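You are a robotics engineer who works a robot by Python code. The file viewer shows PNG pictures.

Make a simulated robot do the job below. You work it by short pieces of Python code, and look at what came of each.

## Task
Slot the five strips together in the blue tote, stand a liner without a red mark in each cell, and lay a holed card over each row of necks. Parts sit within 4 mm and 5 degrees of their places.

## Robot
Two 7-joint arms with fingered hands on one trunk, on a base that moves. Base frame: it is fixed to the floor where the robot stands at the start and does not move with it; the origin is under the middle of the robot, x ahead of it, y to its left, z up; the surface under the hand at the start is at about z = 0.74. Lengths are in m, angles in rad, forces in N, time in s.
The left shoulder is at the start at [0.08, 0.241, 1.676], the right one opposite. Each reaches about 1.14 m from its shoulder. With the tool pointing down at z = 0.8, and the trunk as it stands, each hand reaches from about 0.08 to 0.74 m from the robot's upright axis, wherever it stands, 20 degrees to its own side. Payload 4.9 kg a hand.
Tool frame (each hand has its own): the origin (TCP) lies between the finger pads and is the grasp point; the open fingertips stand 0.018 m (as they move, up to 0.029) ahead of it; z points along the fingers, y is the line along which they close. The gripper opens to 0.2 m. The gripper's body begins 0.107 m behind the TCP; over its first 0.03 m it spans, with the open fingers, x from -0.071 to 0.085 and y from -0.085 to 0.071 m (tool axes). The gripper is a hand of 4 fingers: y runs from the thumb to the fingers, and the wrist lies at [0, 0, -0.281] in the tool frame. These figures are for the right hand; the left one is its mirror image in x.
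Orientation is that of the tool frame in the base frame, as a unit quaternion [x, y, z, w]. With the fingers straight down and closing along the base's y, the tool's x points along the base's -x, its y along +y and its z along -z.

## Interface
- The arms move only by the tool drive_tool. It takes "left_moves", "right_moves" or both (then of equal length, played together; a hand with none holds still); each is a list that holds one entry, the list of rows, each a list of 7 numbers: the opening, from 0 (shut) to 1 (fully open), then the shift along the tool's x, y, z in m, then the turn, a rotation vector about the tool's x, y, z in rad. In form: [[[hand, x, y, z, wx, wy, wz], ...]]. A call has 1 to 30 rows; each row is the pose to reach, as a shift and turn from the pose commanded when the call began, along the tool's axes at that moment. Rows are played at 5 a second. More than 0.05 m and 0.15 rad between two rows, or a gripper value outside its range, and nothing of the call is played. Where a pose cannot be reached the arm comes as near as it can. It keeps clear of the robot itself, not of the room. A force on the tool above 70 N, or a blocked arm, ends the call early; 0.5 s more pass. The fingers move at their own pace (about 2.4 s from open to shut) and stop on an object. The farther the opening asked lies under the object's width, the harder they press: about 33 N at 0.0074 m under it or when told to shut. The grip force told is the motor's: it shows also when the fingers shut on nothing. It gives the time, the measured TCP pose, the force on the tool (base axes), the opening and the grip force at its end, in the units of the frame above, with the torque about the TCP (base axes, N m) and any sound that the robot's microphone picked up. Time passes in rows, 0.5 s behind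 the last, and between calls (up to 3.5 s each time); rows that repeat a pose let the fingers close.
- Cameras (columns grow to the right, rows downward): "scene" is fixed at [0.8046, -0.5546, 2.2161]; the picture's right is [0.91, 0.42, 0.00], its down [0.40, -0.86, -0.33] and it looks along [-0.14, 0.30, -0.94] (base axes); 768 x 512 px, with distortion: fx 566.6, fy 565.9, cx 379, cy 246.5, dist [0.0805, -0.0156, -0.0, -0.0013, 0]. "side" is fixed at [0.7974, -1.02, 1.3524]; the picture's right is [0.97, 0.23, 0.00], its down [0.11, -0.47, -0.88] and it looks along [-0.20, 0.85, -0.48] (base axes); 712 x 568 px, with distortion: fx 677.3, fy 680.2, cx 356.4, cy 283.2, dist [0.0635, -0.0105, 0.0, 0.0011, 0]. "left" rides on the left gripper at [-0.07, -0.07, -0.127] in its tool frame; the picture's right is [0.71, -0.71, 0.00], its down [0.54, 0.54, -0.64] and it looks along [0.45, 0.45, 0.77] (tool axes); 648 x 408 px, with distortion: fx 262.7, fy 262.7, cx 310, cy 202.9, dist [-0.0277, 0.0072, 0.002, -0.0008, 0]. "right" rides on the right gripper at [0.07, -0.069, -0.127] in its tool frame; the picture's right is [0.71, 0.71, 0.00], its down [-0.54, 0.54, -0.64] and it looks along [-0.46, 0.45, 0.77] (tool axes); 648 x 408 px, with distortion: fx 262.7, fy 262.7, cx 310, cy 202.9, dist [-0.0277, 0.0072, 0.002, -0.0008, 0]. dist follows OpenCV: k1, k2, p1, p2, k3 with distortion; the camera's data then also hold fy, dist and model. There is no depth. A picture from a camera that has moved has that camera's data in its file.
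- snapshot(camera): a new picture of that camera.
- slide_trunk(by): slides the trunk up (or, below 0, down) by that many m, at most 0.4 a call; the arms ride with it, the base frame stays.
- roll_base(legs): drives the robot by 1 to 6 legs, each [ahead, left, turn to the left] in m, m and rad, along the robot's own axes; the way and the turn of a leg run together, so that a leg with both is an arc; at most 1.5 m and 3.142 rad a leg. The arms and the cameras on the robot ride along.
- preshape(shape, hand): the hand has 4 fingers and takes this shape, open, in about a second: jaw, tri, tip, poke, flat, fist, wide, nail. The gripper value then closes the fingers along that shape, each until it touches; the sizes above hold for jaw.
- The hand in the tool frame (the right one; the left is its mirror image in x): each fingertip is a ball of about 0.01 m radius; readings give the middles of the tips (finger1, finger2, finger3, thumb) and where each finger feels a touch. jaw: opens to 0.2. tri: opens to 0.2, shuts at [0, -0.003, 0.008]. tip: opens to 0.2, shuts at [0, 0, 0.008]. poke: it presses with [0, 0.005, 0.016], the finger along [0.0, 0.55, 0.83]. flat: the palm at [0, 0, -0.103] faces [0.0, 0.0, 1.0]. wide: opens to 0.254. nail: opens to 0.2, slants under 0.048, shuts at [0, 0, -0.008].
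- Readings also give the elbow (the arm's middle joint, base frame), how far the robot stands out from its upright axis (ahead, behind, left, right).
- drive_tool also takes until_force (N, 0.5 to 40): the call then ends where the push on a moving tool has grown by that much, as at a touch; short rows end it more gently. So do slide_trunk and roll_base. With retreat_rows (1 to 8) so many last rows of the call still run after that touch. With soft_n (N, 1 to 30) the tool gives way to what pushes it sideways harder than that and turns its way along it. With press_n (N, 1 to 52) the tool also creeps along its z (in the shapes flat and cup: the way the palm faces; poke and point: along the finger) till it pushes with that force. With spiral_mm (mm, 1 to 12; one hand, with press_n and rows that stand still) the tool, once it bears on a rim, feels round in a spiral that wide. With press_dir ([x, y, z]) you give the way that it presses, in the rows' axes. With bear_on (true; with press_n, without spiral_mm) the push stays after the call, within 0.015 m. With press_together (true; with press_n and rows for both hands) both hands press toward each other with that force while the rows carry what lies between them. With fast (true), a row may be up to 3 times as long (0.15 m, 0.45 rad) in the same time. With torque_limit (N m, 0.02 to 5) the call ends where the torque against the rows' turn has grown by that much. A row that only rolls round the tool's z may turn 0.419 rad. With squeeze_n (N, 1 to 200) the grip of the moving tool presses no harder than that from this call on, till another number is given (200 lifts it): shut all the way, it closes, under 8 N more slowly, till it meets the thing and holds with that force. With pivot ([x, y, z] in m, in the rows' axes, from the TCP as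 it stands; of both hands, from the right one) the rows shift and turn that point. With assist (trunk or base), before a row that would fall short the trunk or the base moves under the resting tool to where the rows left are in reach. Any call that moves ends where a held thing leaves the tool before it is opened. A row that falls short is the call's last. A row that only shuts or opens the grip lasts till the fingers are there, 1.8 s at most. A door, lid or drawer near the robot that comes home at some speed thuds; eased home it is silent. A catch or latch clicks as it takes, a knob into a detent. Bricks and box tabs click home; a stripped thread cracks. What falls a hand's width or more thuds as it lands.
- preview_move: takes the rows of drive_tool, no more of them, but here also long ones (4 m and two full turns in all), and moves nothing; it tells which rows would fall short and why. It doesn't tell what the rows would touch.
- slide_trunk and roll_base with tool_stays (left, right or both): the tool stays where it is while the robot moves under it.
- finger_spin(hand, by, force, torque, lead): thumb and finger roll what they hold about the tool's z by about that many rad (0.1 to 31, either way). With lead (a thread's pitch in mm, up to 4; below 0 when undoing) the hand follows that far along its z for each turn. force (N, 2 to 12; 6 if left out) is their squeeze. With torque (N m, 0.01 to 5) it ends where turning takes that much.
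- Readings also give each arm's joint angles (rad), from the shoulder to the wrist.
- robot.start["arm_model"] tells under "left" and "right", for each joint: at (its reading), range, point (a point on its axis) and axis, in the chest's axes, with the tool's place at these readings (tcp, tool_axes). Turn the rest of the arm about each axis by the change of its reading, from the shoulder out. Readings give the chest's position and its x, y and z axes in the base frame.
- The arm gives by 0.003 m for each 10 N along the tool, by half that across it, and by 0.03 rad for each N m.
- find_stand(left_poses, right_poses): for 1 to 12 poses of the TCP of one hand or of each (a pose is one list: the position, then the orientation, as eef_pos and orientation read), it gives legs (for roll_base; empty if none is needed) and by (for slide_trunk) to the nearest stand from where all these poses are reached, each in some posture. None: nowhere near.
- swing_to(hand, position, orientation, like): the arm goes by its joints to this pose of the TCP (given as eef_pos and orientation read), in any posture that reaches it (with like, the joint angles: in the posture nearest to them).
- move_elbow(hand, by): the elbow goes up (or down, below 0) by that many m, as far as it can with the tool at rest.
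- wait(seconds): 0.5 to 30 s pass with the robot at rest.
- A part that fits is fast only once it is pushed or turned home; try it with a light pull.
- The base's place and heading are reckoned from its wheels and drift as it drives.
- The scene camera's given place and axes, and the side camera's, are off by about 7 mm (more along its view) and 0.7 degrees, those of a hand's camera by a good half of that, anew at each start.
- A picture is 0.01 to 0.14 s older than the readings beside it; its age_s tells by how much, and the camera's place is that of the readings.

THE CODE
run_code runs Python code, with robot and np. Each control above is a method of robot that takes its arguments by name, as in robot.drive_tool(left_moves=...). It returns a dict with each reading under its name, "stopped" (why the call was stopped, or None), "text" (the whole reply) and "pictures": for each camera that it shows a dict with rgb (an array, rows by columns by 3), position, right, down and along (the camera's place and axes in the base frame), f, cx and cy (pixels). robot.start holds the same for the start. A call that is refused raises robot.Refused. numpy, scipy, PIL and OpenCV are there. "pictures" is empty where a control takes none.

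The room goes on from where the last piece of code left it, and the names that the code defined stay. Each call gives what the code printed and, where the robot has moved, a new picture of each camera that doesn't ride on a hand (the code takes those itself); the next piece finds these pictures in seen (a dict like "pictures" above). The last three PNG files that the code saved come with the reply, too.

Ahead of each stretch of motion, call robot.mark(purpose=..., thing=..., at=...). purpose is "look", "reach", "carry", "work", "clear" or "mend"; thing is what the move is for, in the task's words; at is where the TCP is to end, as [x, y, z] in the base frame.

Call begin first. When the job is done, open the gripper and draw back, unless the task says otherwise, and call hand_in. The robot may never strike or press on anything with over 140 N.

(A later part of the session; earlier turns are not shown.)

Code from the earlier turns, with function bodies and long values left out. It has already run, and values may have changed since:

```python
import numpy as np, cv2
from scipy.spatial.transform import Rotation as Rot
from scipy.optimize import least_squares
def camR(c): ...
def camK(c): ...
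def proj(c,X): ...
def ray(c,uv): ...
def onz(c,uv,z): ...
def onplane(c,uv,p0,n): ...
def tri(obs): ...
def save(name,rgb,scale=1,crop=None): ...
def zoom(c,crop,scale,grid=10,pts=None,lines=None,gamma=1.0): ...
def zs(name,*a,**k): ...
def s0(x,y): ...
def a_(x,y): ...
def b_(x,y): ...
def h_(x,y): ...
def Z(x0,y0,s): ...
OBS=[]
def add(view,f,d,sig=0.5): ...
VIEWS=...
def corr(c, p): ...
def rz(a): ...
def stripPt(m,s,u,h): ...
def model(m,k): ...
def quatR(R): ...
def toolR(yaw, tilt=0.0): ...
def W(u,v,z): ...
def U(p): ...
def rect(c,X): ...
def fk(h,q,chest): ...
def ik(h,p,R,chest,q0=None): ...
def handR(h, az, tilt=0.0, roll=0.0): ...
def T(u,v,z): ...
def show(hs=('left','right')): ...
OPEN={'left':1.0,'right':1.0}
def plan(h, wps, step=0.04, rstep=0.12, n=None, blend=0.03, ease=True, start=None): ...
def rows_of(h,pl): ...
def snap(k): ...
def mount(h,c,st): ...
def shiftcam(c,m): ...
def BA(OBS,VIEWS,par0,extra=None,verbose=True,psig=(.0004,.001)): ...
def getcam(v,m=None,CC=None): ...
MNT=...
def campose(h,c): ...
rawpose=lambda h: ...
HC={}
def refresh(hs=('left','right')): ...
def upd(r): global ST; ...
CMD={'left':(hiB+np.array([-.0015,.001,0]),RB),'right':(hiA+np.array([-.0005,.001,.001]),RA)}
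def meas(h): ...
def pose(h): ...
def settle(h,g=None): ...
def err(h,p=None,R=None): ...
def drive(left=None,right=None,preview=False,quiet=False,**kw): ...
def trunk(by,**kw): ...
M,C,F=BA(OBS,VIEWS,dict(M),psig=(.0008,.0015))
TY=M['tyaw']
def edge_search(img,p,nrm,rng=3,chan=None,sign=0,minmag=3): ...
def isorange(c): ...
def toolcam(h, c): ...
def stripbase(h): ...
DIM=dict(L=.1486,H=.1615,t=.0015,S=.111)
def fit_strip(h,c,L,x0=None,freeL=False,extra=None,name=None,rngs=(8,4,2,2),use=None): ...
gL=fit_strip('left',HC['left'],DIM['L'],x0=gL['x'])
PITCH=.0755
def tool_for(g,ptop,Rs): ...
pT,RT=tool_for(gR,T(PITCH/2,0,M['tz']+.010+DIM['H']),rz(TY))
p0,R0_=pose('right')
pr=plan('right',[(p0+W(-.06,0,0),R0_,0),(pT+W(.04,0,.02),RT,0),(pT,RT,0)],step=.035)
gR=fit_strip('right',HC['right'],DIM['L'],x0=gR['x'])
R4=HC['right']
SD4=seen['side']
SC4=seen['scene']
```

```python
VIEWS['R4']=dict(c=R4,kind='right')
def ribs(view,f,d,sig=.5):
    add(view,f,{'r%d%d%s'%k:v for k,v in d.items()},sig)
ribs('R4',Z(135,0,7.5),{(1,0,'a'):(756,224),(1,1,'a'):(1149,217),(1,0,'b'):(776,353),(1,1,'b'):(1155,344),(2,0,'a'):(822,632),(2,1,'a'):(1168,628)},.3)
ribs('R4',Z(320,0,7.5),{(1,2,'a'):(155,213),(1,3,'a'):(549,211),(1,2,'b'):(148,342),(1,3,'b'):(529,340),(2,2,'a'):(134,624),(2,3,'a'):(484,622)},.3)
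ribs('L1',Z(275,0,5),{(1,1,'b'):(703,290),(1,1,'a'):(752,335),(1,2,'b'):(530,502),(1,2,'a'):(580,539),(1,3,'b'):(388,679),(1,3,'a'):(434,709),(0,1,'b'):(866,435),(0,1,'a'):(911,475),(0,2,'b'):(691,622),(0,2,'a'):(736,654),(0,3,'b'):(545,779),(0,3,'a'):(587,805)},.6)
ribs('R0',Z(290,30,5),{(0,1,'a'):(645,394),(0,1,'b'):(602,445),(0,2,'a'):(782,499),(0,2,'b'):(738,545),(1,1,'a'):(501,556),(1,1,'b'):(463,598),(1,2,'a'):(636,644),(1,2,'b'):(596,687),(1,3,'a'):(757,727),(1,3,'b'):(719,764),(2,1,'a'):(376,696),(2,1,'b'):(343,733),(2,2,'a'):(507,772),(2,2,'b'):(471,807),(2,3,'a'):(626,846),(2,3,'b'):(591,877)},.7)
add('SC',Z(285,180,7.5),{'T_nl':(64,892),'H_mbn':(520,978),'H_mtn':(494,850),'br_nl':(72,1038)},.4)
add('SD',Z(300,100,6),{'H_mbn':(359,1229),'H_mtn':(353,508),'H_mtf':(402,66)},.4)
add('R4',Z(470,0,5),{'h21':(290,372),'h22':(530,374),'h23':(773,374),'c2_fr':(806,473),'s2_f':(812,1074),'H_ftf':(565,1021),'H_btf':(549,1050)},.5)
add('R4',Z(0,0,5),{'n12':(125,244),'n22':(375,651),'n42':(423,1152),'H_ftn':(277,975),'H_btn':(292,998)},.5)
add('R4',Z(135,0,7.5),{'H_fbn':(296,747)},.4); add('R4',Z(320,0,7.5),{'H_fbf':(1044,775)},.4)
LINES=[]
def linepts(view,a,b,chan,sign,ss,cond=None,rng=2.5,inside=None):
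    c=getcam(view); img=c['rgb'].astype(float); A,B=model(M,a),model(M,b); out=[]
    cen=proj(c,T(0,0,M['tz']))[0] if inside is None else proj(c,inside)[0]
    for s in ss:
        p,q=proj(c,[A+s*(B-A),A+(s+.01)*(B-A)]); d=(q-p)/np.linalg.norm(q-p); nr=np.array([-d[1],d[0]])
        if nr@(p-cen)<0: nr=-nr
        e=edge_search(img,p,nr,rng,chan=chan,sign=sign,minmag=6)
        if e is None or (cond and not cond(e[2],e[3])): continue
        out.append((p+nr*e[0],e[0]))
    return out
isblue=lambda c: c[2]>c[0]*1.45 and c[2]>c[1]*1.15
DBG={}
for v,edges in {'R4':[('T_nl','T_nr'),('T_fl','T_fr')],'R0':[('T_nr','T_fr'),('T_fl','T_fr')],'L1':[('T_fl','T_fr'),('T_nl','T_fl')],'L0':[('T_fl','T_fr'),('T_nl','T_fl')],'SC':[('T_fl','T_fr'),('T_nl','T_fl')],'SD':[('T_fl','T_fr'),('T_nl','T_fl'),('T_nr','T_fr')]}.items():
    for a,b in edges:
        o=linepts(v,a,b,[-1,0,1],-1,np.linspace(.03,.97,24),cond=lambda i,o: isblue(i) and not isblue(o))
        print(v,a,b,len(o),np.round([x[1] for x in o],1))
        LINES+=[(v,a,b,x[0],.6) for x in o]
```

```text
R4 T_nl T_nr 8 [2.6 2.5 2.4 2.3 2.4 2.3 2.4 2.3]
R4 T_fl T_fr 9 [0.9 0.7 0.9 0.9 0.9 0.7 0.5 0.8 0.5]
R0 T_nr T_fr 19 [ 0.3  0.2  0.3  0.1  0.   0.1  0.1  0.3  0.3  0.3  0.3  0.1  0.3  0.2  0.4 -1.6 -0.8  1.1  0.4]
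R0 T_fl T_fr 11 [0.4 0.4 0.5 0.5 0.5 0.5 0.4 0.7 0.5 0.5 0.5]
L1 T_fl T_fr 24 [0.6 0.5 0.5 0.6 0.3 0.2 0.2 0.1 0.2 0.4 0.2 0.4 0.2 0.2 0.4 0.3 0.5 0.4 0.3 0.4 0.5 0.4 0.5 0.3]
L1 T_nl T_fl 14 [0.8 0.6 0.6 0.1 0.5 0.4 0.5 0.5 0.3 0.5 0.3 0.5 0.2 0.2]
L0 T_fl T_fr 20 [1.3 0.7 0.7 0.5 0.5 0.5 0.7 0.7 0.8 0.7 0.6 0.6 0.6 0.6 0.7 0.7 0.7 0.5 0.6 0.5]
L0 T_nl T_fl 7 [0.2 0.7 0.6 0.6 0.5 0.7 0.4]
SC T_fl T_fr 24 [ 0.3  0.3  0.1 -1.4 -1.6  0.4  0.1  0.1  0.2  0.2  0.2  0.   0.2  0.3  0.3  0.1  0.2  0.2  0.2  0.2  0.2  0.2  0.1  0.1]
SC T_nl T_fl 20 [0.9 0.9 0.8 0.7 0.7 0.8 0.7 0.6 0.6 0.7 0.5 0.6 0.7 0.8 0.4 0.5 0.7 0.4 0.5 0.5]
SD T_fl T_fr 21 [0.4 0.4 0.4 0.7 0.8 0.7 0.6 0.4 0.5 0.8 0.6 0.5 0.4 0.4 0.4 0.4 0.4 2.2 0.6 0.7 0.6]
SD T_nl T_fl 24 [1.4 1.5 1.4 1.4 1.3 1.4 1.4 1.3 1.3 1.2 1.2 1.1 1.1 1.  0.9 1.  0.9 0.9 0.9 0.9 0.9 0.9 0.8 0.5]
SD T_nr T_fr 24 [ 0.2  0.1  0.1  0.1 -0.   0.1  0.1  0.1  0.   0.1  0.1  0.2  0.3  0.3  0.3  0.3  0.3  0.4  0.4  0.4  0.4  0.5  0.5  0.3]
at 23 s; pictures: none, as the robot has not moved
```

```python
model_old=model
def model(m,k):
    if k[0]=='r' and k[1].isdigit():
        return np.array([m['tx'],m['ty'],0])+rz(m['tyaw'])@np.array([(int(k[1])-1)*m['tp']+(m['rs'] if k[3]=='b' else -m['rs']),(int(k[2])-1.5)*m['tp'],m['fz']+m['rh']])
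    if k[:2]=='H_':
        n={'f':-1,'m':0,'b':1}[k[2]]*m['St']
        return np.array([m['Hx'],m['Hy'],m['Hz']])+rz(m['Ha'])@Rot.from_rotvec([m['Hr'],m['Ht'],0]).as_matrix()@np.array([n,m['SL']*(1 if k[4]=='f' else -1),0 if k[3]=='t' else -m['SH']])
    return model_old(m,k)
def BA(OBS,VIEWS,par0,extra=None,verbose=True,psig=(.0008,.0015)):
    names=list(par0); kinds=['scene','side','left','right']
    from collections import Counter
    cnt=Counter(o[1] for o in OBS)
    free=[k for k in cnt if model(par0,k) is None and cnt[k]>1]
    ob=[o for o in OBS if model(par0,o[1]) is not None or o[1] in free]
    X0=[F[k] if k in F else tri([(VIEWS[o[0]]['c'],o[2]) for o in ob if o[1]==k])[0] for k in free]
    hv=[v for v in VIEWS if VIEWS[v]['kind'] in('left','right')]
    n=len(names); nf=3*len(free)
    x0=np.r_[[par0[n] for n in names],np.ravel([C[k] for k in kinds]),np.ravel(X0),np.ravel([C.get(v,np.zeros(6)) for v in hv])]
    OO={v:[o for o in ob if o[0]==v] for v in VIEWS}; keys=set(o[1] for o in ob)|set(l[1] for l in LINES)|set(l[2] for l in LINES)
    LL={v:[l for l in LINES if l[0]==v] for v in VIEWS}
    LN={v:ray(VIEWS[v]['c'],[l[3] for l in LL[v]])@camR(VIEWS[v]['c']).T for v in VIEWS if LL[v]}
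    UV={v:np.array([o[2] for o in OO[v]]) for v in VIEWS}; SG={v:np.array([o[3] for o in OO[v]])[:,None] for v in VIEWS}
    def un(x):
        m=dict(zip(names,x[:n])); C={k:x[n+6*i:n+6*i+6] for i,k in enumerate(kinds)}
        F={k:x[n+24+3*i:n+27+3*i] for i,k in enumerate(free)}
        for i,v in enumerate(hv): C[v]=x[n+24+nf+6*i:n+30+nf+6*i]
        return m,C,F
    cache={}
    def res(x,det=False):
        m,C,F=un(x); out=[]; D=[]
        kk=x[:n].tobytes()
        if kk not in cache:
            if len(cache)>200: cache.clear()
            cache[kk]={k:model(m,k) for k in keys if k not in F}
        PT={**cache[kk],**F}
        for v in VIEWS:
            oo=OO[v]; c=getcam(v,m,C)
            if oo:
                e=proj(c,np.array([PT[o[1]] for o in oo]))-UV[v]
                out.append((e/SG[v]).ravel())
                if det: D+=[(v,o[1],ee) for o,ee in zip(oo,e)]
            if LL[v]:
                A=np.array([PT[l[1]] for l in LL[v]])-c['position']; B=np.array([PT[l[2]] for l in LL[v]])-c['position']
                N=np.cross(A,B)@camR(c).T; e=(N*LN[v]).sum(1)/LN[v][:,2]/np.linalg.norm(N[:,:2],axis=1)*c['f']
                out.append(e/np.array([l[4] for l in LL[v]]))
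                if det: D+=[(v,l[1]+l[2],np.array([ee,0])) for l,ee in zip(LL[v],e)]
        for k in kinds:
            s=1 if k in('scene','side') else .55
            out.append(C[k]/(s*np.array([.005,.005,.008,.007,.007,.007])))
        for v in hv: out.append(C[v]/np.repeat(psig,3))
        out.append([(m['twall']-.003)/.0005,(m['z0']-.74)/.01,m['ox']/.005,m['oy']/.005,m['oa']/.008])
        if extra: out.append(extra(m,F,C))
        return D if det else np.concatenate(out)
    r=least_squares(res,x0,loss='soft_l1',f_scale=2,x_scale='jac',max_nfev=15)
    m,CC,FF=un(r.x); cov=np.linalg.pinv(r.jac.T@r.jac,rcond=1e-13); sd=np.sqrt(np.diag(cov))
    if verbose:
        print('cost',r.cost,len(r.fun))
        print(' '.join('%s=%.4f(%.1f)'%(k,m[k],sd[i]*1e3) for i,k in enumerate(names)))
        for i,k in enumerate(kinds): print(k,CC[k],sd[n+6*i:n+6*i+6])
        for k in FF: print(k,FF[k],end='; ')
        print('\n',[(v,k,np.round(e,1).tolist()) for v,k,e in res(r.x,True) if np.linalg.norm(e)>1.3])
    return m,CC,FF
OBS=[(v,k,uv,1.5 if k[:2]=='T_' else (max(s,1.) if k[:2] in('A_','B_') else s)) for v,k,uv,s in OBS]
par=dict(M); par.update(tp=.0755,rs=.011,rh=.003,Hx=.598,Hy=-.169,Hz=1.086,Ha=.2,Hr=0.015,Ht=0.,St=.002)
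def extra(m,F,C):
    o=[]
    for h,u in(('right',312.8),('left',312.2)):
        d=dict(HC[h]); d['position']=MNT[h][0]; d['right'],d['down'],d['along']=MNT[h][1]
        o.append((proj(corr(d,C[h]),[0,0,.005])[0,0]-u)/.6)
    # the held strip lies on the tool axis
    p,R=campose('right',corr(R4,C['R4'])); n=rz(m['Ha'])[:,0]
    o.append((p-[m['Hx'],m['Hy'],m['Hz']])@n/.001)
    o.append((m['rh']-.003)/.002)
    return o
M,C,F=BA(OBS,VIEWS,par,extra)
TY=M['tyaw']; tc=np.array([M['tx'],M['ty'],0])
toT_=lambda p:(np.asarray(p)-tc)@rz(TY)
for k in['H_mbn','H_mbf','H_mtn','H_mtf']: print(k,toT_(model(M,k)))
print('inner half length',M['tl']-M['twall'],'half width',M['tw']-M['twall'],C['R4'])
```

```text
cost 327.5588705447087 814
tx=0.5614(0.8) ty=-0.1772(0.7) tyaw=0.2139(1.8) tw=0.1154(0.3) tl=0.1529(0.4) tz=0.9159(2.3) twall=0.0039(0.5) fz=0.7449(2.7) kx=0.6918(0.9) ky=-0.4966(0.8) kyaw=0.2131(2.0) kpx=0.0779(0.2) kpy=0.0779(0.2) kz=0.9320(2.3) cz=0.7566(2.7) cp=0.0760(0.3) cw=0.0291(0.2) cl=0.1470(0.6) c0x=0.3744(1.4) c0y=0.1621(1.5) c0a=0.2122(3.1) c1x=0.4530(1.2) c1y=0.1794(1.4) c1a=0.2133(2.9) c2x=0.5314(1.0) c2y=0.1965(1.4) c2a=0.2134(2.5) Ax=0.9377(0.7) Ay=-0.2291(0.6) Aa=0.3349(2.6) At=0.1730(4.3) Bx=0.9470(1.1) By=-0.0264(0.8) Ba=0.2282(3.8) Bt=-0.1726(6.7) SL=0.1481(0.4) SH=0.1610(0.6) z0=0.7394(2.4) sp=0.0756(0.5) sd=0.0810(0.7) ox=0.0003(1.0) oy=-0.0011(1.2) oa=0.0011(1.5) tp=0.0755(0.2) rs=0.0109(0.1) rh=0.0048(1.3) Hx=0.5968(0.8) Hy=-0.1696(0.7) Hz=1.0846(2.3) Ha=0.1988(2.4) Hr=0.0155(2.4) Ht=-0.0000(2.4) St=0.0017(0.2)
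scene [-0.0007  0.01   -0.0098  0.011  -0.0014 -0.0031] [0.0029 0.003  0.0035 0.002  0.002  0.002 ]
side [-0.0007  0.0018 -0.0026  0.005  -0.0084  0.0003] [0.0018 0.0022 0.0023 0.0011 0.0018 0.0014]
left [-0.0019 -0.0011  0.0012 -0.0039  0.0033  0.0004] [0.0005 0.0016 0.0018 0.0017 0.0019 0.0015]
right [-0.0017  0.0037  0.0048  0.0018 -0.001   0.0087] [0.0004 0.0015 0.0019 0.0014 0.0015 0.0017]
br_nr [ 0.7226 -0.3111  0.7596]; rack_nl [0.6092 0.1018 0.7395]; rack_nr [0.8138 0.1446 0.7444]; s0_f [0.5777 0.3176 0.9063]; s1_f [0.6215 0.3261 0.9068]; s2_f [0.6647 0.3374 0.9056]; s0_n [0.622  0.1086 0.9035]; s1_n [0.6674 0.1128 0.9054]; s2_n [0.7118 0.1219 0.9057]; 
 [('SC', 'T_nr', [-0.9, 1.0]), ('SC', 'T_nl', [-1.3, 1.0]), ('SC', 'T_flT_fr', [1.4, 0.0]), ('SC', 'T_flT_fr', [1.7, 0.0]), ('SD', 'n41', [-1.3, 0.0]), ('SD', 'B_bf', [-0.2, -2.8]), ('SD', 'T_flT_fr', [-1.6, 0.0]), ('R0', 'T_nl', [0.3, -1.9]), ('R0', 'T_nr', [-1.4, -0.2]), ('R0', 'T_nrT_fr', [-2.0, 0.0]), ('L1', 'T_nl', [4.3, -1.2]), ('R1', 'T_nr', [-1.5, 0.4]), ('L2', 'B_tn', [-0.3, 1.4]), ('R4', 'n42', [51.4, 0.3]), ('R4', 'H_fbf', [2.3, 0.1])]
H_mbn [ 0.0341 -0.1457  0.9213]
H_mbf [0.0385 0.1505 0.9259]
H_mtn [ 0.034  -0.1482  1.0823]
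H_mtf [0.0385 0.148  1.0868]
inner half length 0.14908528451903422 half width 0.11157078442031894 [ 0.0001 -0.0001  0.0002  0.0005 -0.0014 -0.    ]
at 23 s; pictures: none, as the robot has not moved
```

```python
OBS=[o for o in OBS if not(o[0]=='R4' and o[1] in('n42','H_fbf')) and not(o[0]=='L1' and o[1]=='T_nl')]
DIM.update(L=.148,H=.161,t=.002); PITCH=.0755; RIM=M['tz']; FLOOR=M['fz']; INL=.149; INW=.1113
gR=fit_strip('right',R4,DIM['L'],x0=gR['x'])
def strip_world(h,g,ccam):
    # ccam: corrected camera in the world
    tcm=toolcam(h,ccam); R=camR(ccam).T@camR(tcm); p=ccam['position']-R@tcm['position']
    return p+R@g['p'],R@g['R']
def report(ps,Rs,L):
    for nm,q in(('bot-',[0,-L,-DIM['H']]),('bot+',[0,L,-DIM['H']]),('top-',[0,-L,0]),('top+',[0,L,0])):
        print('  ',nm,np.round((toT_(ps+Rs@np.array(q))-[0,0,RIM])*1e3,1),end='')
    print()
ps,Rs=strip_world('right',gR,getcam('R4')); report(ps,Rs,DIM['L'])
def handfor(h,ps,Rs,pt,Rt):
    p,R=CMD[h]; D=Rt@Rs.T; return pt+D@(p-ps),D@R
def entry_pose(R0,c0,L,half,phi,gap,z):
    # R0: upright strip frame; c0: channel centre (z ignored); low corner is at the -l end, gap from its wall, z over the rim
    Rt=R0@Rot.from_rotvec([phi,0,0]).as_matrix()
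    corner=np.array([c0[0],c0[1],RIM+z])+R0[:,1]*(-half+gap)
    return corner-Rt@np.array([0,-L,-DIM['H']]),Rt
def entry(h,ps,Rs,R0,c0,L,half,zend=-.016):
    k=.148/L; g0=half-L
    seq=[(.03*k,.003,.001),(.035*k,.003,-.003),(.035*k,.001,-.005),(.032*k,-.0004,-.006),(.02*k,-.0004,-.007),(.008*k,-.0003,-.009),(0,g0*.6,-.012),(0,g0,zend)]
    return [handfor(h,ps,Rs,*entry_pose(R0,c0,L,half,*s))+(0,) for s in seq]
pr=entry('right',ps,Rs,rz(TY),T(PITCH/2,0,0),DIM['L'],INL)
for a in pr: print(U(a[0]))
robot.mark(purpose='carry',thing='first long strip',at=list(map(float,pr[-1][0])))
r=drive(right=pr,until_force=4); show('right')
gR=fit_strip('right',HC['right'],DIM['L'],x0=gR['x'])
zs('b.png',HC['right'],(100,0,540,220),3.2,grid=20,gamma=.7)
```

```text
right strip n,l,up mm [-1.12  0.93  6.58] rot mrad [ 29.9  -5.4 -11.3] L,H [148.   160.87] n [45, 13, 16, 45] med 0.1
   bot- [  34.  -145.5    6.4]   bot+ [ 38.8 150.4  10.8]   top- [  33.4 -147.9  167.3]   top+ [ 38.2 148.  171.8]
[ 0.5515 -0.2958  1.0688]
[ 0.5515 -0.2966  1.0655]
[ 0.5515 -0.2986  1.0635]
[ 0.5515 -0.2996  1.0621]
[ 0.5515 -0.2977  1.0594]
[ 0.5515 -0.2958  1.0557]
[ 0.5515 -0.2938  1.0515]
[ 0.5515 -0.2934  1.0475]
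right cam-cmd mm [-1.1  1.  -1.4] mrad [1.6 0.8 0.5] | raw-cmd mm [-1.3  0.3  0.7] mrad [2.7 0.4 0.7]
t 25.3 stopped: None | base [0.1824, -0.0963, 0.002] chest [0.188, -0.097, 1.7528]
  right pos [ 0.6012 -0.1696  1.0475] uvz [ 0.5515 -0.2934  1.0475] zax [ 0.0028 -0.0304 -0.9995] F [0.2, -0.2, 0.0]  M [0.02, -0.03, -0.05] w 0.0123 gf 25.3 q [-0.298, -0.18, -0.161, 1.904, -0.058, -1.733, -0.559]
   left_touch [[-0.0061, 0.0027, 0.0042], [-0.0017, 0.0068, 0.0038], [0.0062, -0.0012, 0.0043], [0.0028, -0.0078, 0.005]]
   right_touch [[0.0064, 0.0013, 0.0053], [0.001, 0.0054, 0.0043], [-0.007, -0.0041, 0.0066], [-0.0034, -0.0087, 0.0062]]
right strip n,l,up mm [-1.3   1.18  6.62] rot mrad [ 27.3  -5.8 -17.1] L,H [148.   160.89] n [45, 19, 16, 45] med 0.1
at 25 s; pictures: scene, side, b.png
```

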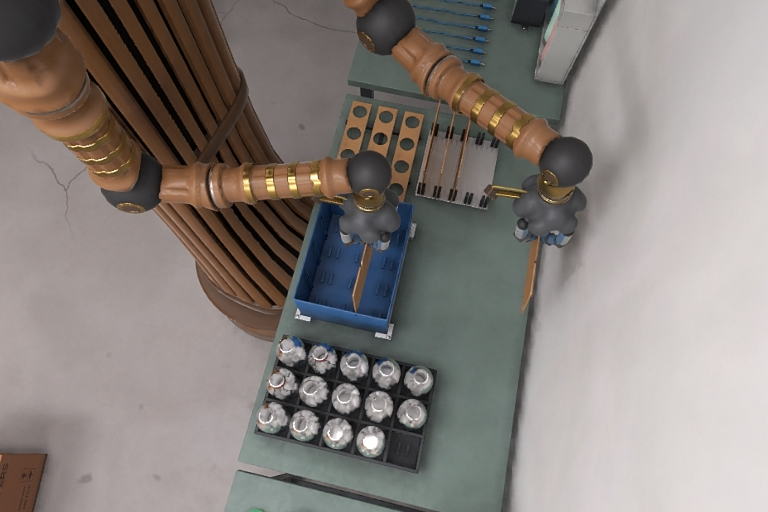

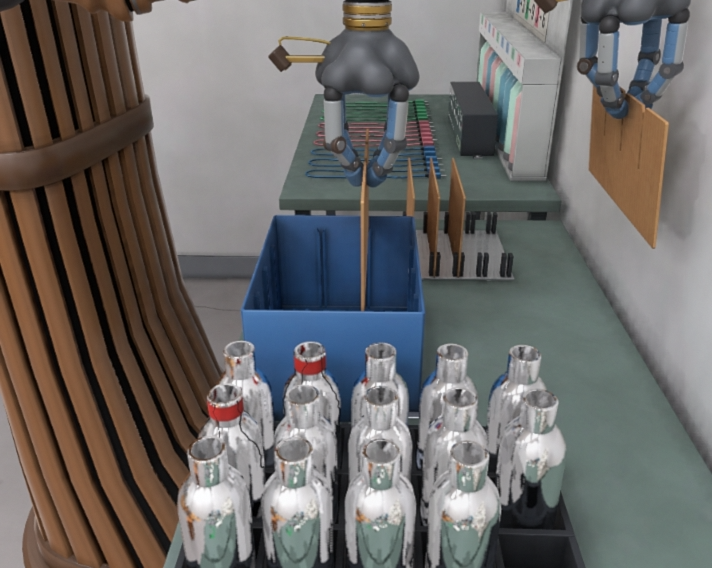

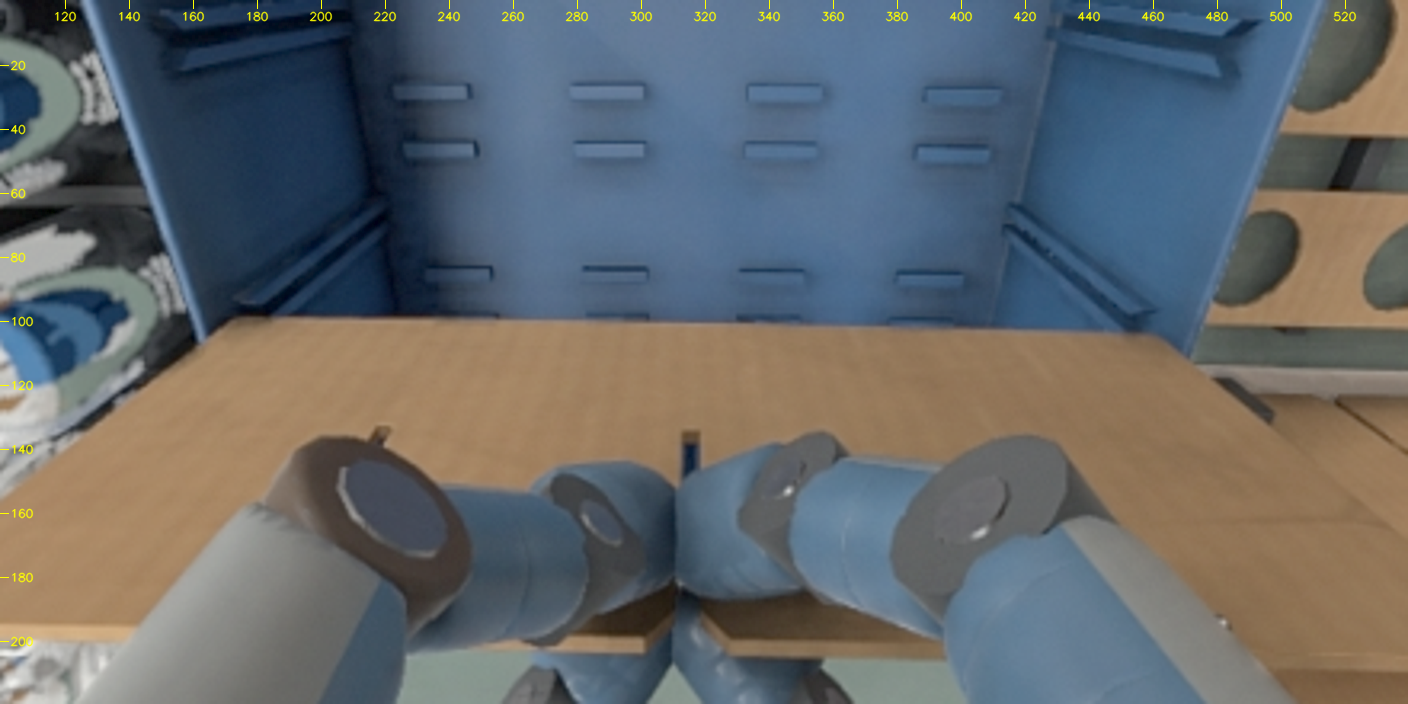

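```python
def locate(h,c,ymax=None,name=None,rib=True,verbose=True,okf=None):
    c0=corr(c,C[h]); img=c['rgb'].astype(float); x=np.zeros(6)
    tw,tl=M['tw'],M['tl']; zr=M['fz']+M['rh']
    cp=toT_(c0['position']); S=[]
    K=[(-tw,-tl),(tw,-tl),(tw,tl),(-tw,tl)]
    for i in range(4):
        a,b=np.array(K[i]),np.array(K[(i+1)%4]); out=np.array([(b-a)[1],-(b-a)[0]]); out=out/np.linalg.norm(out)
        if (cp[:2]-a)@out>0: continue
        for s in np.linspace(.02,.98,40): S.append((T(*(a+s*(b-a)),RIM),rz(TY)@np.r_[(b-a)/np.linalg.norm(b-a),0],rz(TY)@np.r_[out,0],'rim'))
    if rib:
      for i in range(3):
        for j in range(4):
            for sg in(-1,1):
                cc=np.array([(i-1)*PITCH+sg*M['rs'],(j-1.5)*PITCH])
                for sd in(-1,1):
                    for t in(-.007,.007): S.append((T(*(cc+[sd*.003,t]),zr),rz(TY)[:,1],sd*rz(TY)[:,0],'rib'))
                    S.append((T(*(cc+[0,sd*.015]),zr),rz(TY)[:,0],sd*rz(TY)[:,1],'rib'))
    for rng in(3.5,2,1.5):
        cc=corr(c0,x); E=[]
        for P,tg,out,kind in S:
            if (P-cc['position'])@cc['along']<.05: continue
            p,q,o=proj(cc,[P,P+tg*.002,P+out*.002])
            if not(4<p[0]<643 and 4<p[1]<403): continue
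            if okf and not okf(p,P,kind): continue
            if ymax and p[1]>ymax: continue
            d=(q-p)/np.linalg.norm(q-p); nr=np.array([-d[1],d[0]]); nr*=np.sign(nr@(o-p))
            if kind=='rim':
                e=edge_search(img,p,nr,rng,chan=[-1,0,1],sign=-1,minmag=6)
                if e is None or not isblue(e[2]) or isblue(e[3]): continue
            else:
                e=edge_search(img,p,nr,min(rng,2.2),chan=[.33,.33,.33],sign=-1,minmag=2.0)
                if e is None or not isblue(e[2]) or not isblue(e[3]): continue
            E.append((P,p+nr*e[0],nr,kind))
        PP=np.array([e[0] for e in E]); Q=np.array([e[1] for e in E]); N=np.array([e[2] for e in E])
        f=lambda x:np.r_[((proj(corr(c0,x),PP)-Q)*N).sum(1)/.8,x/np.array([.001]*3+[.002]*3)]
        r=least_squares(f,x,loss='cauchy',f_scale=1.,x_scale=[.001]*3+[.003]*3); x=r.x
    cc=corr(c0,x)
    if verbose: print('locate',np.round(x*1e3,1),'rim',sum(e[3]=='rim' for e in E),'rib',sum(e[3]=='rib' for e in E),'med',round(np.median(np.abs(r.fun))*.8,2))
    if name: zs(name,c,(100,0,540,180),3.2,grid=20,gamma=.7,pts=Q)
    return cc
cc=locate('right',R4,ymax=96); report(*strip_world('right',fit_strip('right',R4,DIM['L'],x0=gR['x']),cc),DIM['L'])
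cc=locate('right',HC['right'],ymax=96,name='a.png'); ps,Rs=strip_world('right',gR,cc); report(ps,Rs,DIM['L'])
zs('b.png',seen['side'],(300,120,430,325),5,grid=10,gamma=.7,pts=proj(getcam('SD'),[ps+Rs@np.array(q) for q in([0,-.148,0],[0,.148,0],[0,.148,-.161])]))
```

```text
locate [-0.1 -0.2 -0.   0.4 -0.6 -0.2] rim 27 rib 77 med 0.24
right strip n,l,up mm [-1.12  0.93  6.58] rot mrad [ 29.9  -5.4 -11.3] L,H [148.   160.87] n [45, 13, 16, 45] med 0.1
   bot- [  33.9 -145.5    6.4]   bot+ [ 38.6 150.5  11. ]   top- [  33.3 -148.   167.4]   top+ [ 37.9 148.  172. ]
locate [-0.6  0.1 -0.3  0.1 -0.3 -0.9] rim 23 rib 70 med 0.23
   bot- [  37.5 -147.2  -15.6]   bot+ [ 39.4 148.8 -16.3]   top- [  37.2 -146.9  145.4]   top+ [ 39.2 149.1 144.7]
at 25 s; pictures: a.png, b.png
```

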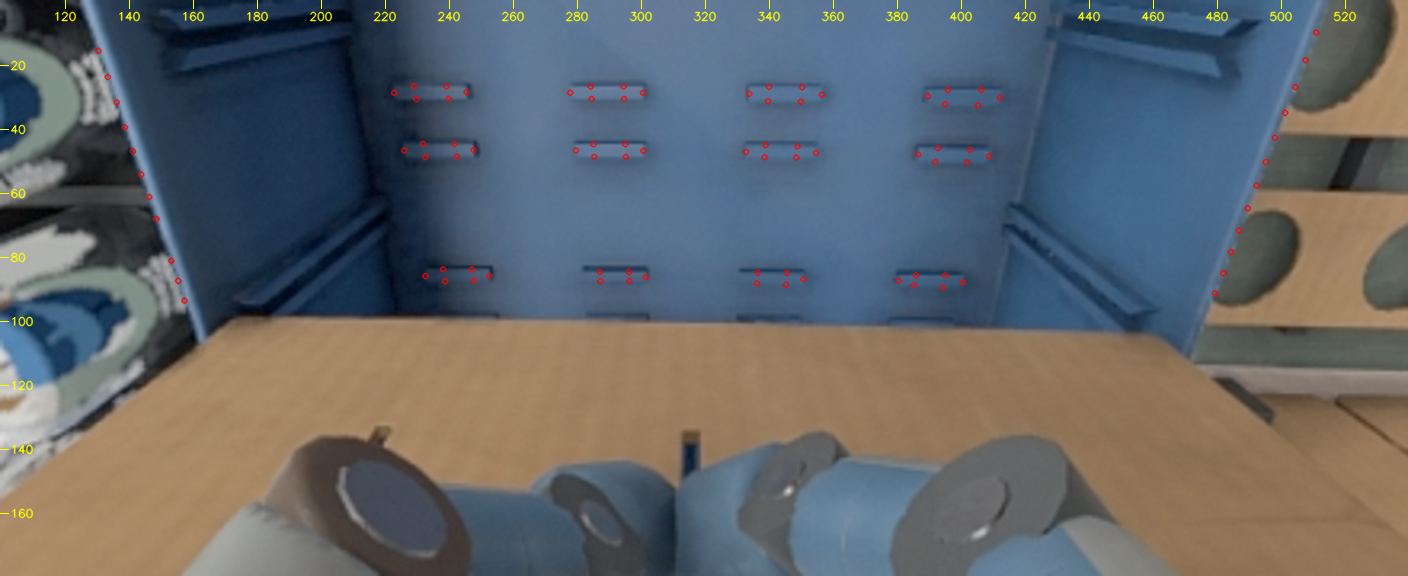

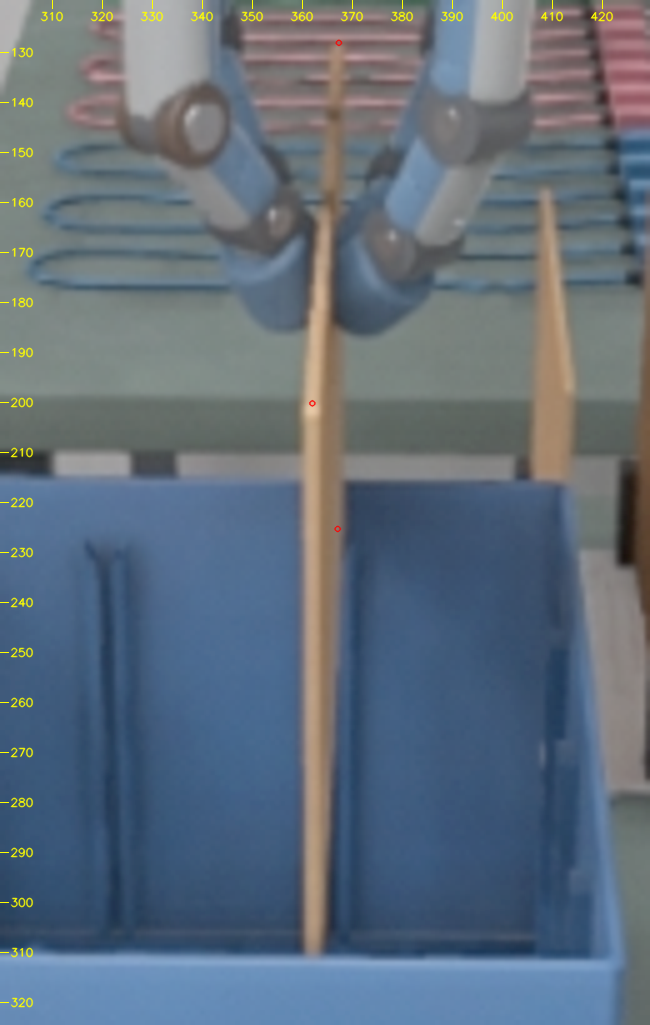

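```python
def upright(h,ps,Rs,R0,c0,zb): return handfor(h,ps,Rs,np.array([c0[0],c0[1],zb+DIM['H']]),R0)
c0=T(PITCH/2,0,0)
a=upright('right',ps,Rs,rz(TY),c0,RIM-.019); b=upright('right',ps,Rs,rz(TY),c0,FLOOR-.003)
pr=[a+(0,)]+[(a[0]+(b[0]-a[0])*f,a[1],0) for f in np.linspace(0,1,16)[1:]]
robot.mark(purpose='carry',thing='first long strip',at=list(map(float,b[0])))
r=drive(right=pr,until_force=6); show('right')
gR=fit_strip('right',HC['right'],DIM['L'],x0=gR['x'])
cc=locate('right',HC['right'],ymax=96,name='a.png'); ps,Rs=strip_world('right',gR,cc); report(ps,Rs,DIM['L'])
zs('a.png',HC['right'],(0,0,648,260),2.2,grid=20,gamma=.7)
```

```text
right cam-cmd mm [-0.4  0.3  0.7] mrad [-0.5 -1.5  2.9] | raw-cmd mm [-2.1 -0.1  1.2] mrad [ 0.4 -3.2  2.4]
t 32.4 stopped: stopped in row 16 (right hand): the force on the tool changed by as much as was asked; the commanded pose now lies on the row's line, as far along as the tool got | base [0.1824, -0.0963, 0.002] chest [0.1883, -0.0969, 1.7528]
  right pos [ 0.5997 -0.1707  0.8903] uvz [ 0.5498 -0.2941  0.8903] zax [ 0.0033 -0.0289 -0.9996] F [0.6, 0.5, 0.8]  M [-0.03, 0.0, -0.03] w 0.0123 gf 24.9 q [-0.293, -0.134, -0.159, 1.484, -0.051, -1.358, -0.552]
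   left_touch [[-0.0057, 0.0019, 0.0041], [-0.0012, 0.0048, 0.0042], [0.0073, -0.0008, 0.0039], [0.0031, -0.0071, 0.005]]
   right_touch [[0.0055, -0.001, 0.0051], [-0.0009, 0.0054, 0.0049], [-0.0071, -0.0028, 0.0063], [-0.0035, -0.0077, 0.0057]]
right strip n,l,up mm [1.81 1.29 2.8 ] rot mrad [ 27.9  -2.7 -20. ] L,H [148.   161.04] n [34, 35, 22, 9] med 0.07
locate [ 0.2 -1.6 -0.1  0.5  0.2  0.1] rim 0 rib 48 med 0.51
   bot- [  39.8 -148.1 -177. ]   bot+ [  40.1  147.9 -177.3]   top- [  40.1 -147.9  -16. ]   top+ [ 40.4 148.1 -16.3]
at 32 s; pictures: scene, side, a.png
```

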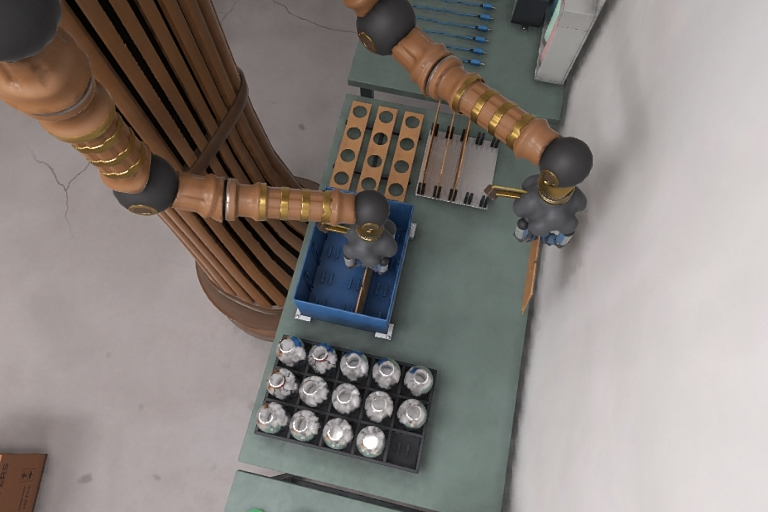

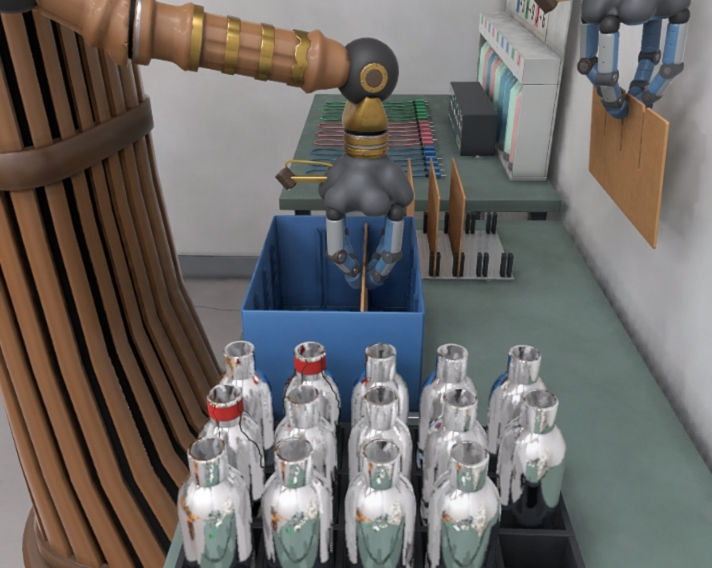

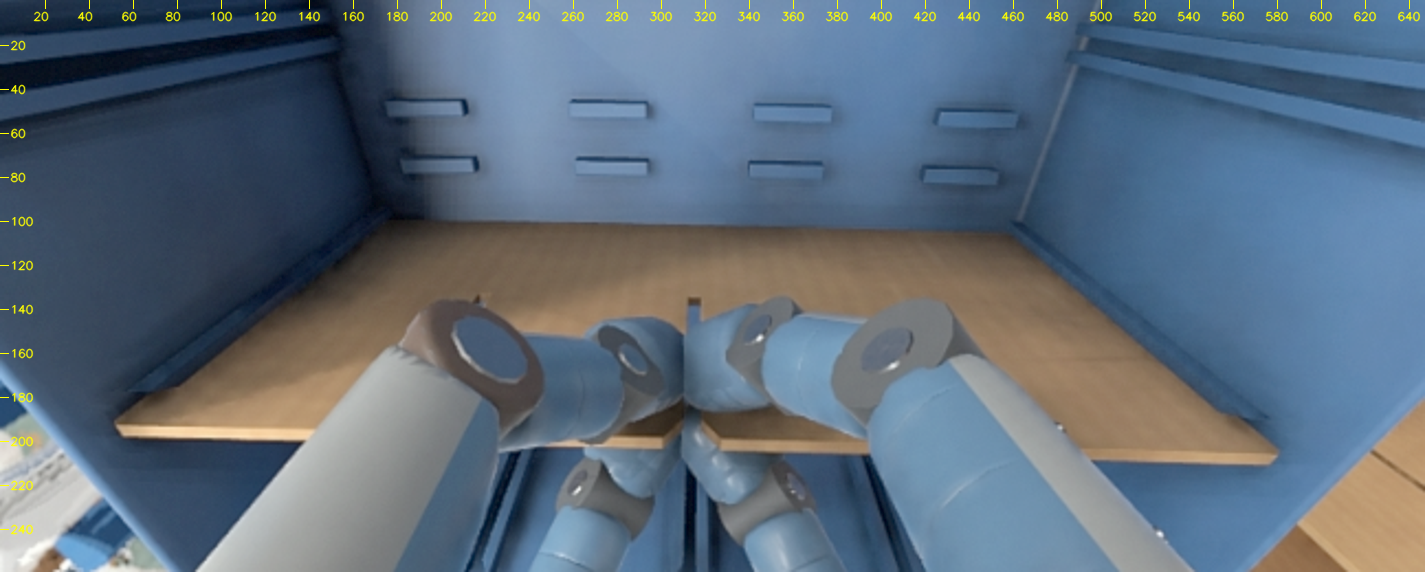

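```python
gL=fit_strip('left',HC['left'],DIM['L'],x0=gL['x'])
p0,Rr=pose('right'); RN=handR('right',TY+np.pi)
park=model(M,'n41')+[0,0,.075]
pr=[(p0,Rr,.12),(p0+[0,0,.003],Rr,.2)]; OPEN['right']=.2
pr+=plan('right',[(p0+[0,0,.11],RN,.25),(park,RN,.3)],start=(p0+[0,0,.003],Rr),step=.04,blend=.04)
pT,RT=tool_for(gL,T(-PITCH/2,0,RIM+.009+DIM['H']),rz(TY))
q0,Rl=pose('left')
pl=plan('left',[(pT+W(.05,0,.025),RT,0),(pT,RT,0)],step=.035)
pl=[(q0,Rl,0)]*7+pl
n=max(len(pl),len(pr)); pr+=[pr[-1]]*(n-len(pr)); pl+=[pl[-1]]*(n-len(pl))
print(n,[round(float(np.linalg.norm(a[0][:2]-b[0][:2])),2) for a,b in zip(pl,pr)])
print(drive(pl,pr,preview=True)[:100])
robot.mark(purpose='clear',thing='first long strip',at=list(map(float,park)))
r=drive(right=pr[:7],quiet=True)
robot.mark(purpose='carry',thing='second long strip',at=list(map(float,pT)))
r=drive(pl[7:],pr[7:]); show()
gL=fit_strip('left',HC['left'],DIM['L'],x0=gL['x'],name='b.png')
cc=locate('left',HC['left'],ymax=98,name='a.png'); ps,Rs=strip_world('left',gL,cc); report(ps,Rs,DIM['L'])
```

```text
left strip n,l,up mm [-0.27  2.74  5.49] rot mrad [  0.5  -1.3 -12.1] L,H [148.   160.96] n [45, 45, 23, 45] med 0.04
22 [0.36, 0.36, 0.36, 0.36, 0.36, 0.35, 0.34, 0.33, 0.31, 0.29, 0.28, 0.29, 0.3, 0.33, 0.35, 0.37, 0.37, 0.38, 0.39, 0.4, 0.42, 0.42]
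every row is in reach
left fingertips at the last pose, as now bent (base frame): [[0.518, -0.198, 1
left cam-cmd mm [ 2.3 -1.6 -0.5] mrad [ 0.3 -1.4  3.3] | raw-cmd mm [ 0.5 -0.5 -0.5] mrad [ 0.8 -1.2  1.8]
right cam-cmd mm [1.  0.3 0.6] mrad [ 1.9  2.7 -3.4] | raw-cmd mm [0.1 0.6 2.9] mrad [-1.4  2.5 -4.3]
t 39.2 stopped: None | base [0.1824, -0.0963, 0.002] chest [0.187, -0.0982, 1.7552]
  left pos [ 0.5253 -0.1878  1.0724] uvz [ 0.4735 -0.2951  1.0724] zax [-0.0012 -0.0008 -1.    ] F [0.9, -0.1, -0.3]  M [0.01, -0.02, 0.0] w 0.0169 gf 24.6 q [-0.398, -0.079, -0.476, 1.859, -0.038, -1.787, 0.304]
  right pos [ 0.8441 -0.4637  1.007 ] uvz [ 0.7265 -0.6323  1.007 ] zax [ 0.  0. -1.] F [-0.8, 0.7, 0.2]  M [-0.01, 0.03, 0.0] w 0.0596 gf 0.1 q [0.084, 0.325, 0.187, 1.229, -0.059, -1.55, -1.253]
   left_touch [[-0.0055, 0.0019, 0.0039], [-0.0007, 0.0066, 0.0043], [0.006, -0.0015, 0.0041], [0.0032, -0.0075, 0.0049]]
left strip n,l,up mm [-0.39  3.35  5.38] rot mrad [ -6.8  -4.6 -15.3] L,H [148.   160.93] n [45, 8, 16, 45] med 0.1
locate [ 1.2 -0.5  0.2  5.7 -0.   0.1] rim 25 rib 80 med 0.28
   bot- [ -37.  -149.5    8.4]   bot+ [-37.1 146.5   6.2]   top- [ -36.9 -148.3  169.4]   top+ [-36.9 147.7 167.2]
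at 39 s; pictures: scene, side, b.png, a.png
```

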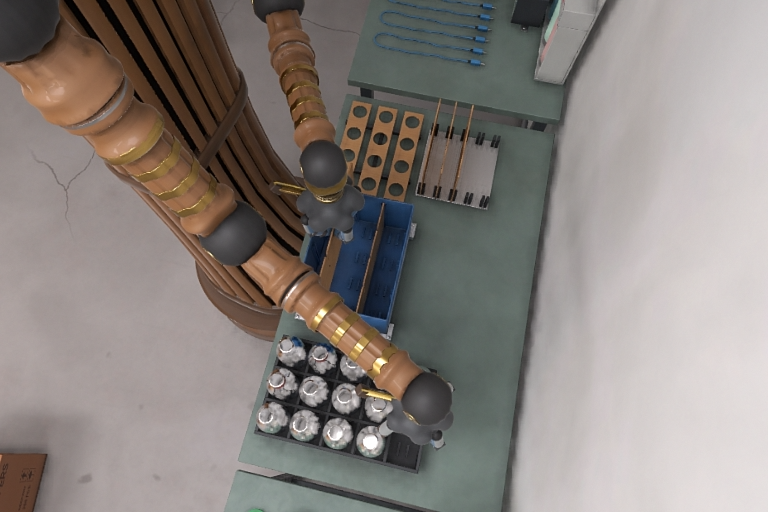

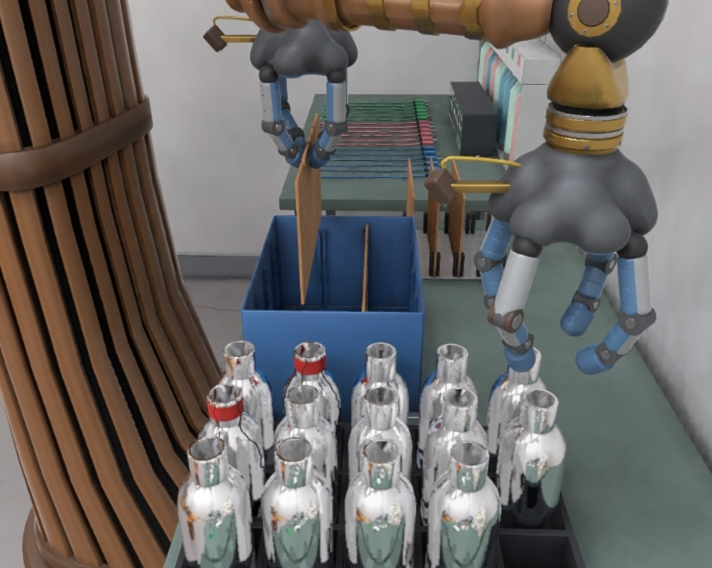

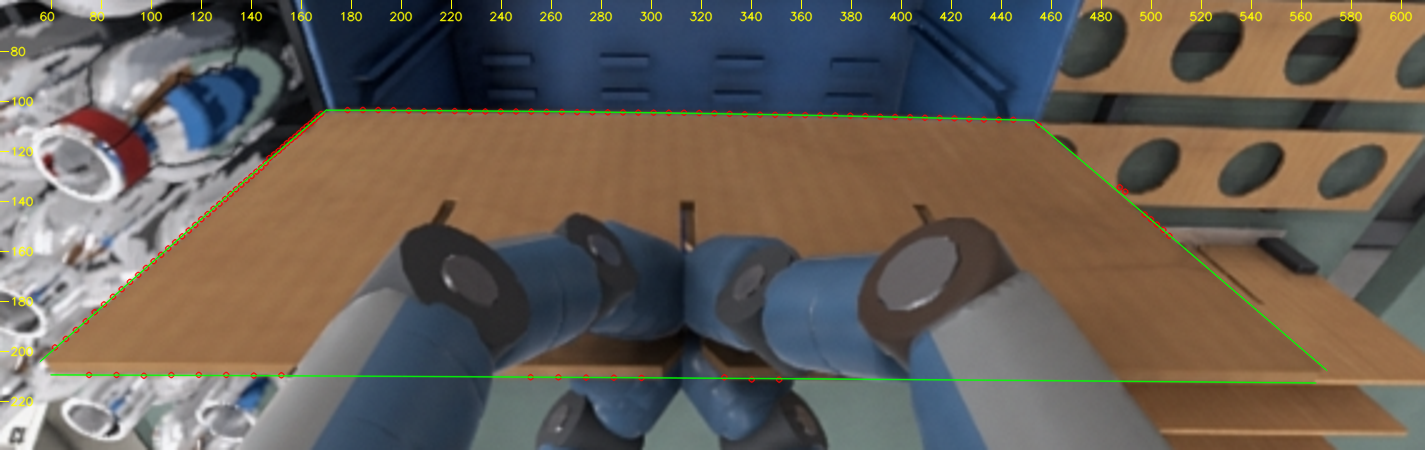

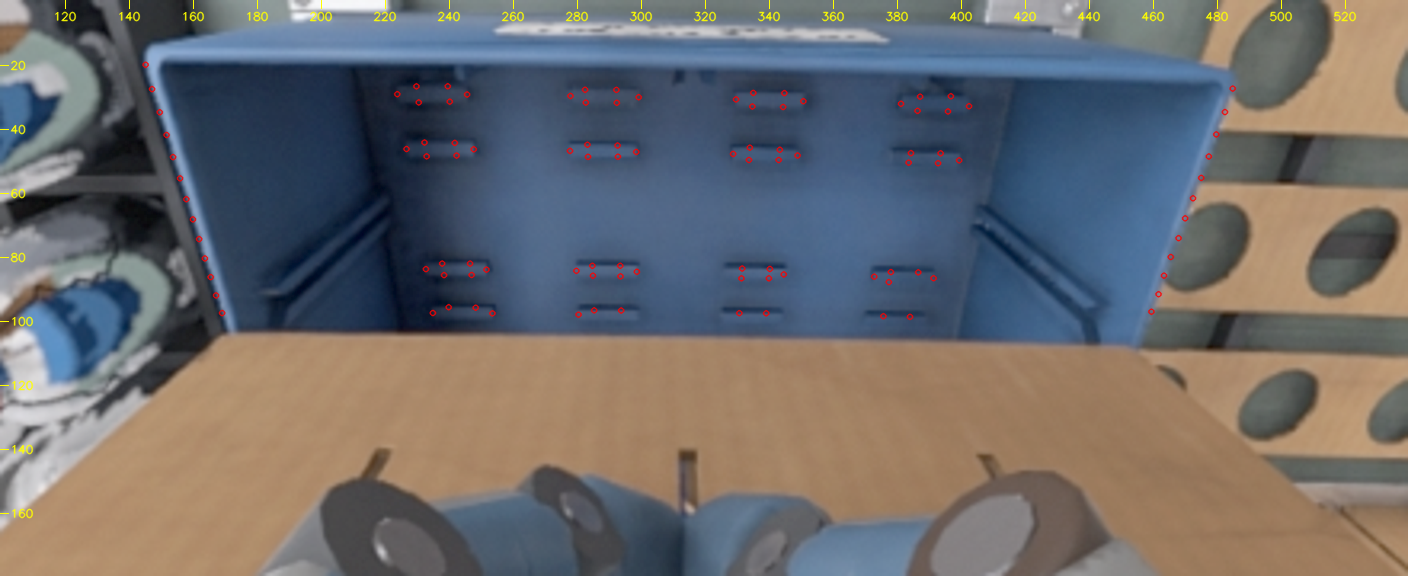

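```python
def entry(h,ps,Rs,R0,c0,L,half,zend=-.016):
    k=.148/L; g0=half-L
    seq=[(.02*k,.003,.005),(.032*k,.003,.001),(.035*k,.003,-.003),(.035*k,.001,-.005),(.032*k,-.0003,-.006),(.02*k,-.0003,-.007),(.008*k,-.0002,-.009),(0,g0*.6,-.012),(0,g0,zend)]
    return [handfor(h,ps,Rs,*entry_pose(R0,c0,L,half,*s))+(0,) for s in seq]
L5=HC['left']; R5=HC['right']
c0=T(-PITCH/2,0,0)
pl=entry('left',ps,Rs,rz(TY),c0,DIM['L'],INL)
r=drive(left=pl,until_force=4); show('left')
gL=fit_strip('left',HC['left'],DIM['L'],x0=gL['x'])
cc=locate('left',HC['left'],ymax=98,name='a.png'); ps,Rs=strip_world('left',gL,cc); report(ps,Rs,DIM['L'])
sd=snap('side')
zs('b.png',sd,(250,120,380,325),5,grid=10,gamma=.7,pts=proj(getcam('SD'),[ps+Rs@np.array(q) for q in([0,-.148,0],[0,.148,0],[0,.148,-.161],[0,-.148,-.145])]))
```

```text
left cam-cmd mm [ 1.  -2.7 -0.3] mrad [-0.9 -0.8  1.9] | raw-cmd mm [ 0.5 -1.7  1.2] mrad [1.4 0.3 3.6]
t 41.5 stopped: None | base [0.1824, -0.0963, 0.002] chest [0.1873, -0.0982, 1.7552]
  left pos [ 0.5244 -0.1876  1.0491] uvz [ 0.4727 -0.2947  1.0491] zax [-0.0018  0.0065 -1.    ] F [-0.5, 0.2, 0.1]  M [-0.01, 0.0, -0.02] w 0.0169 gf 24.8 q [-0.4, -0.082, -0.478, 1.808, -0.044, -1.74, 0.307]
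   left_touch [[-0.006, 0.0017, 0.0032], [-0.0012, 0.0059, 0.0037], [0.0064, -0.0009, 0.0034], [0.0032, -0.0067, 0.0053]]
left strip n,l,up mm [-0.52  3.39  5.54] rot mrad [ -1.7  -5.3 -12.8] L,H [148.   160.83] n [45, 13, 14, 45] med 0.12
locate [ 0.8 -0.2 -1.1  1.2  0.6 -0.2] rim 21 rib 69 med 0.21
   bot- [ -38.6 -148.3  -14.6]   bot+ [-39.  147.6 -13.3]   top- [ -39.2 -149.1  146.4]   top+ [-39.7 146.9 147.7]
at 41 s; pictures: scene, side, a.png, b.png
```

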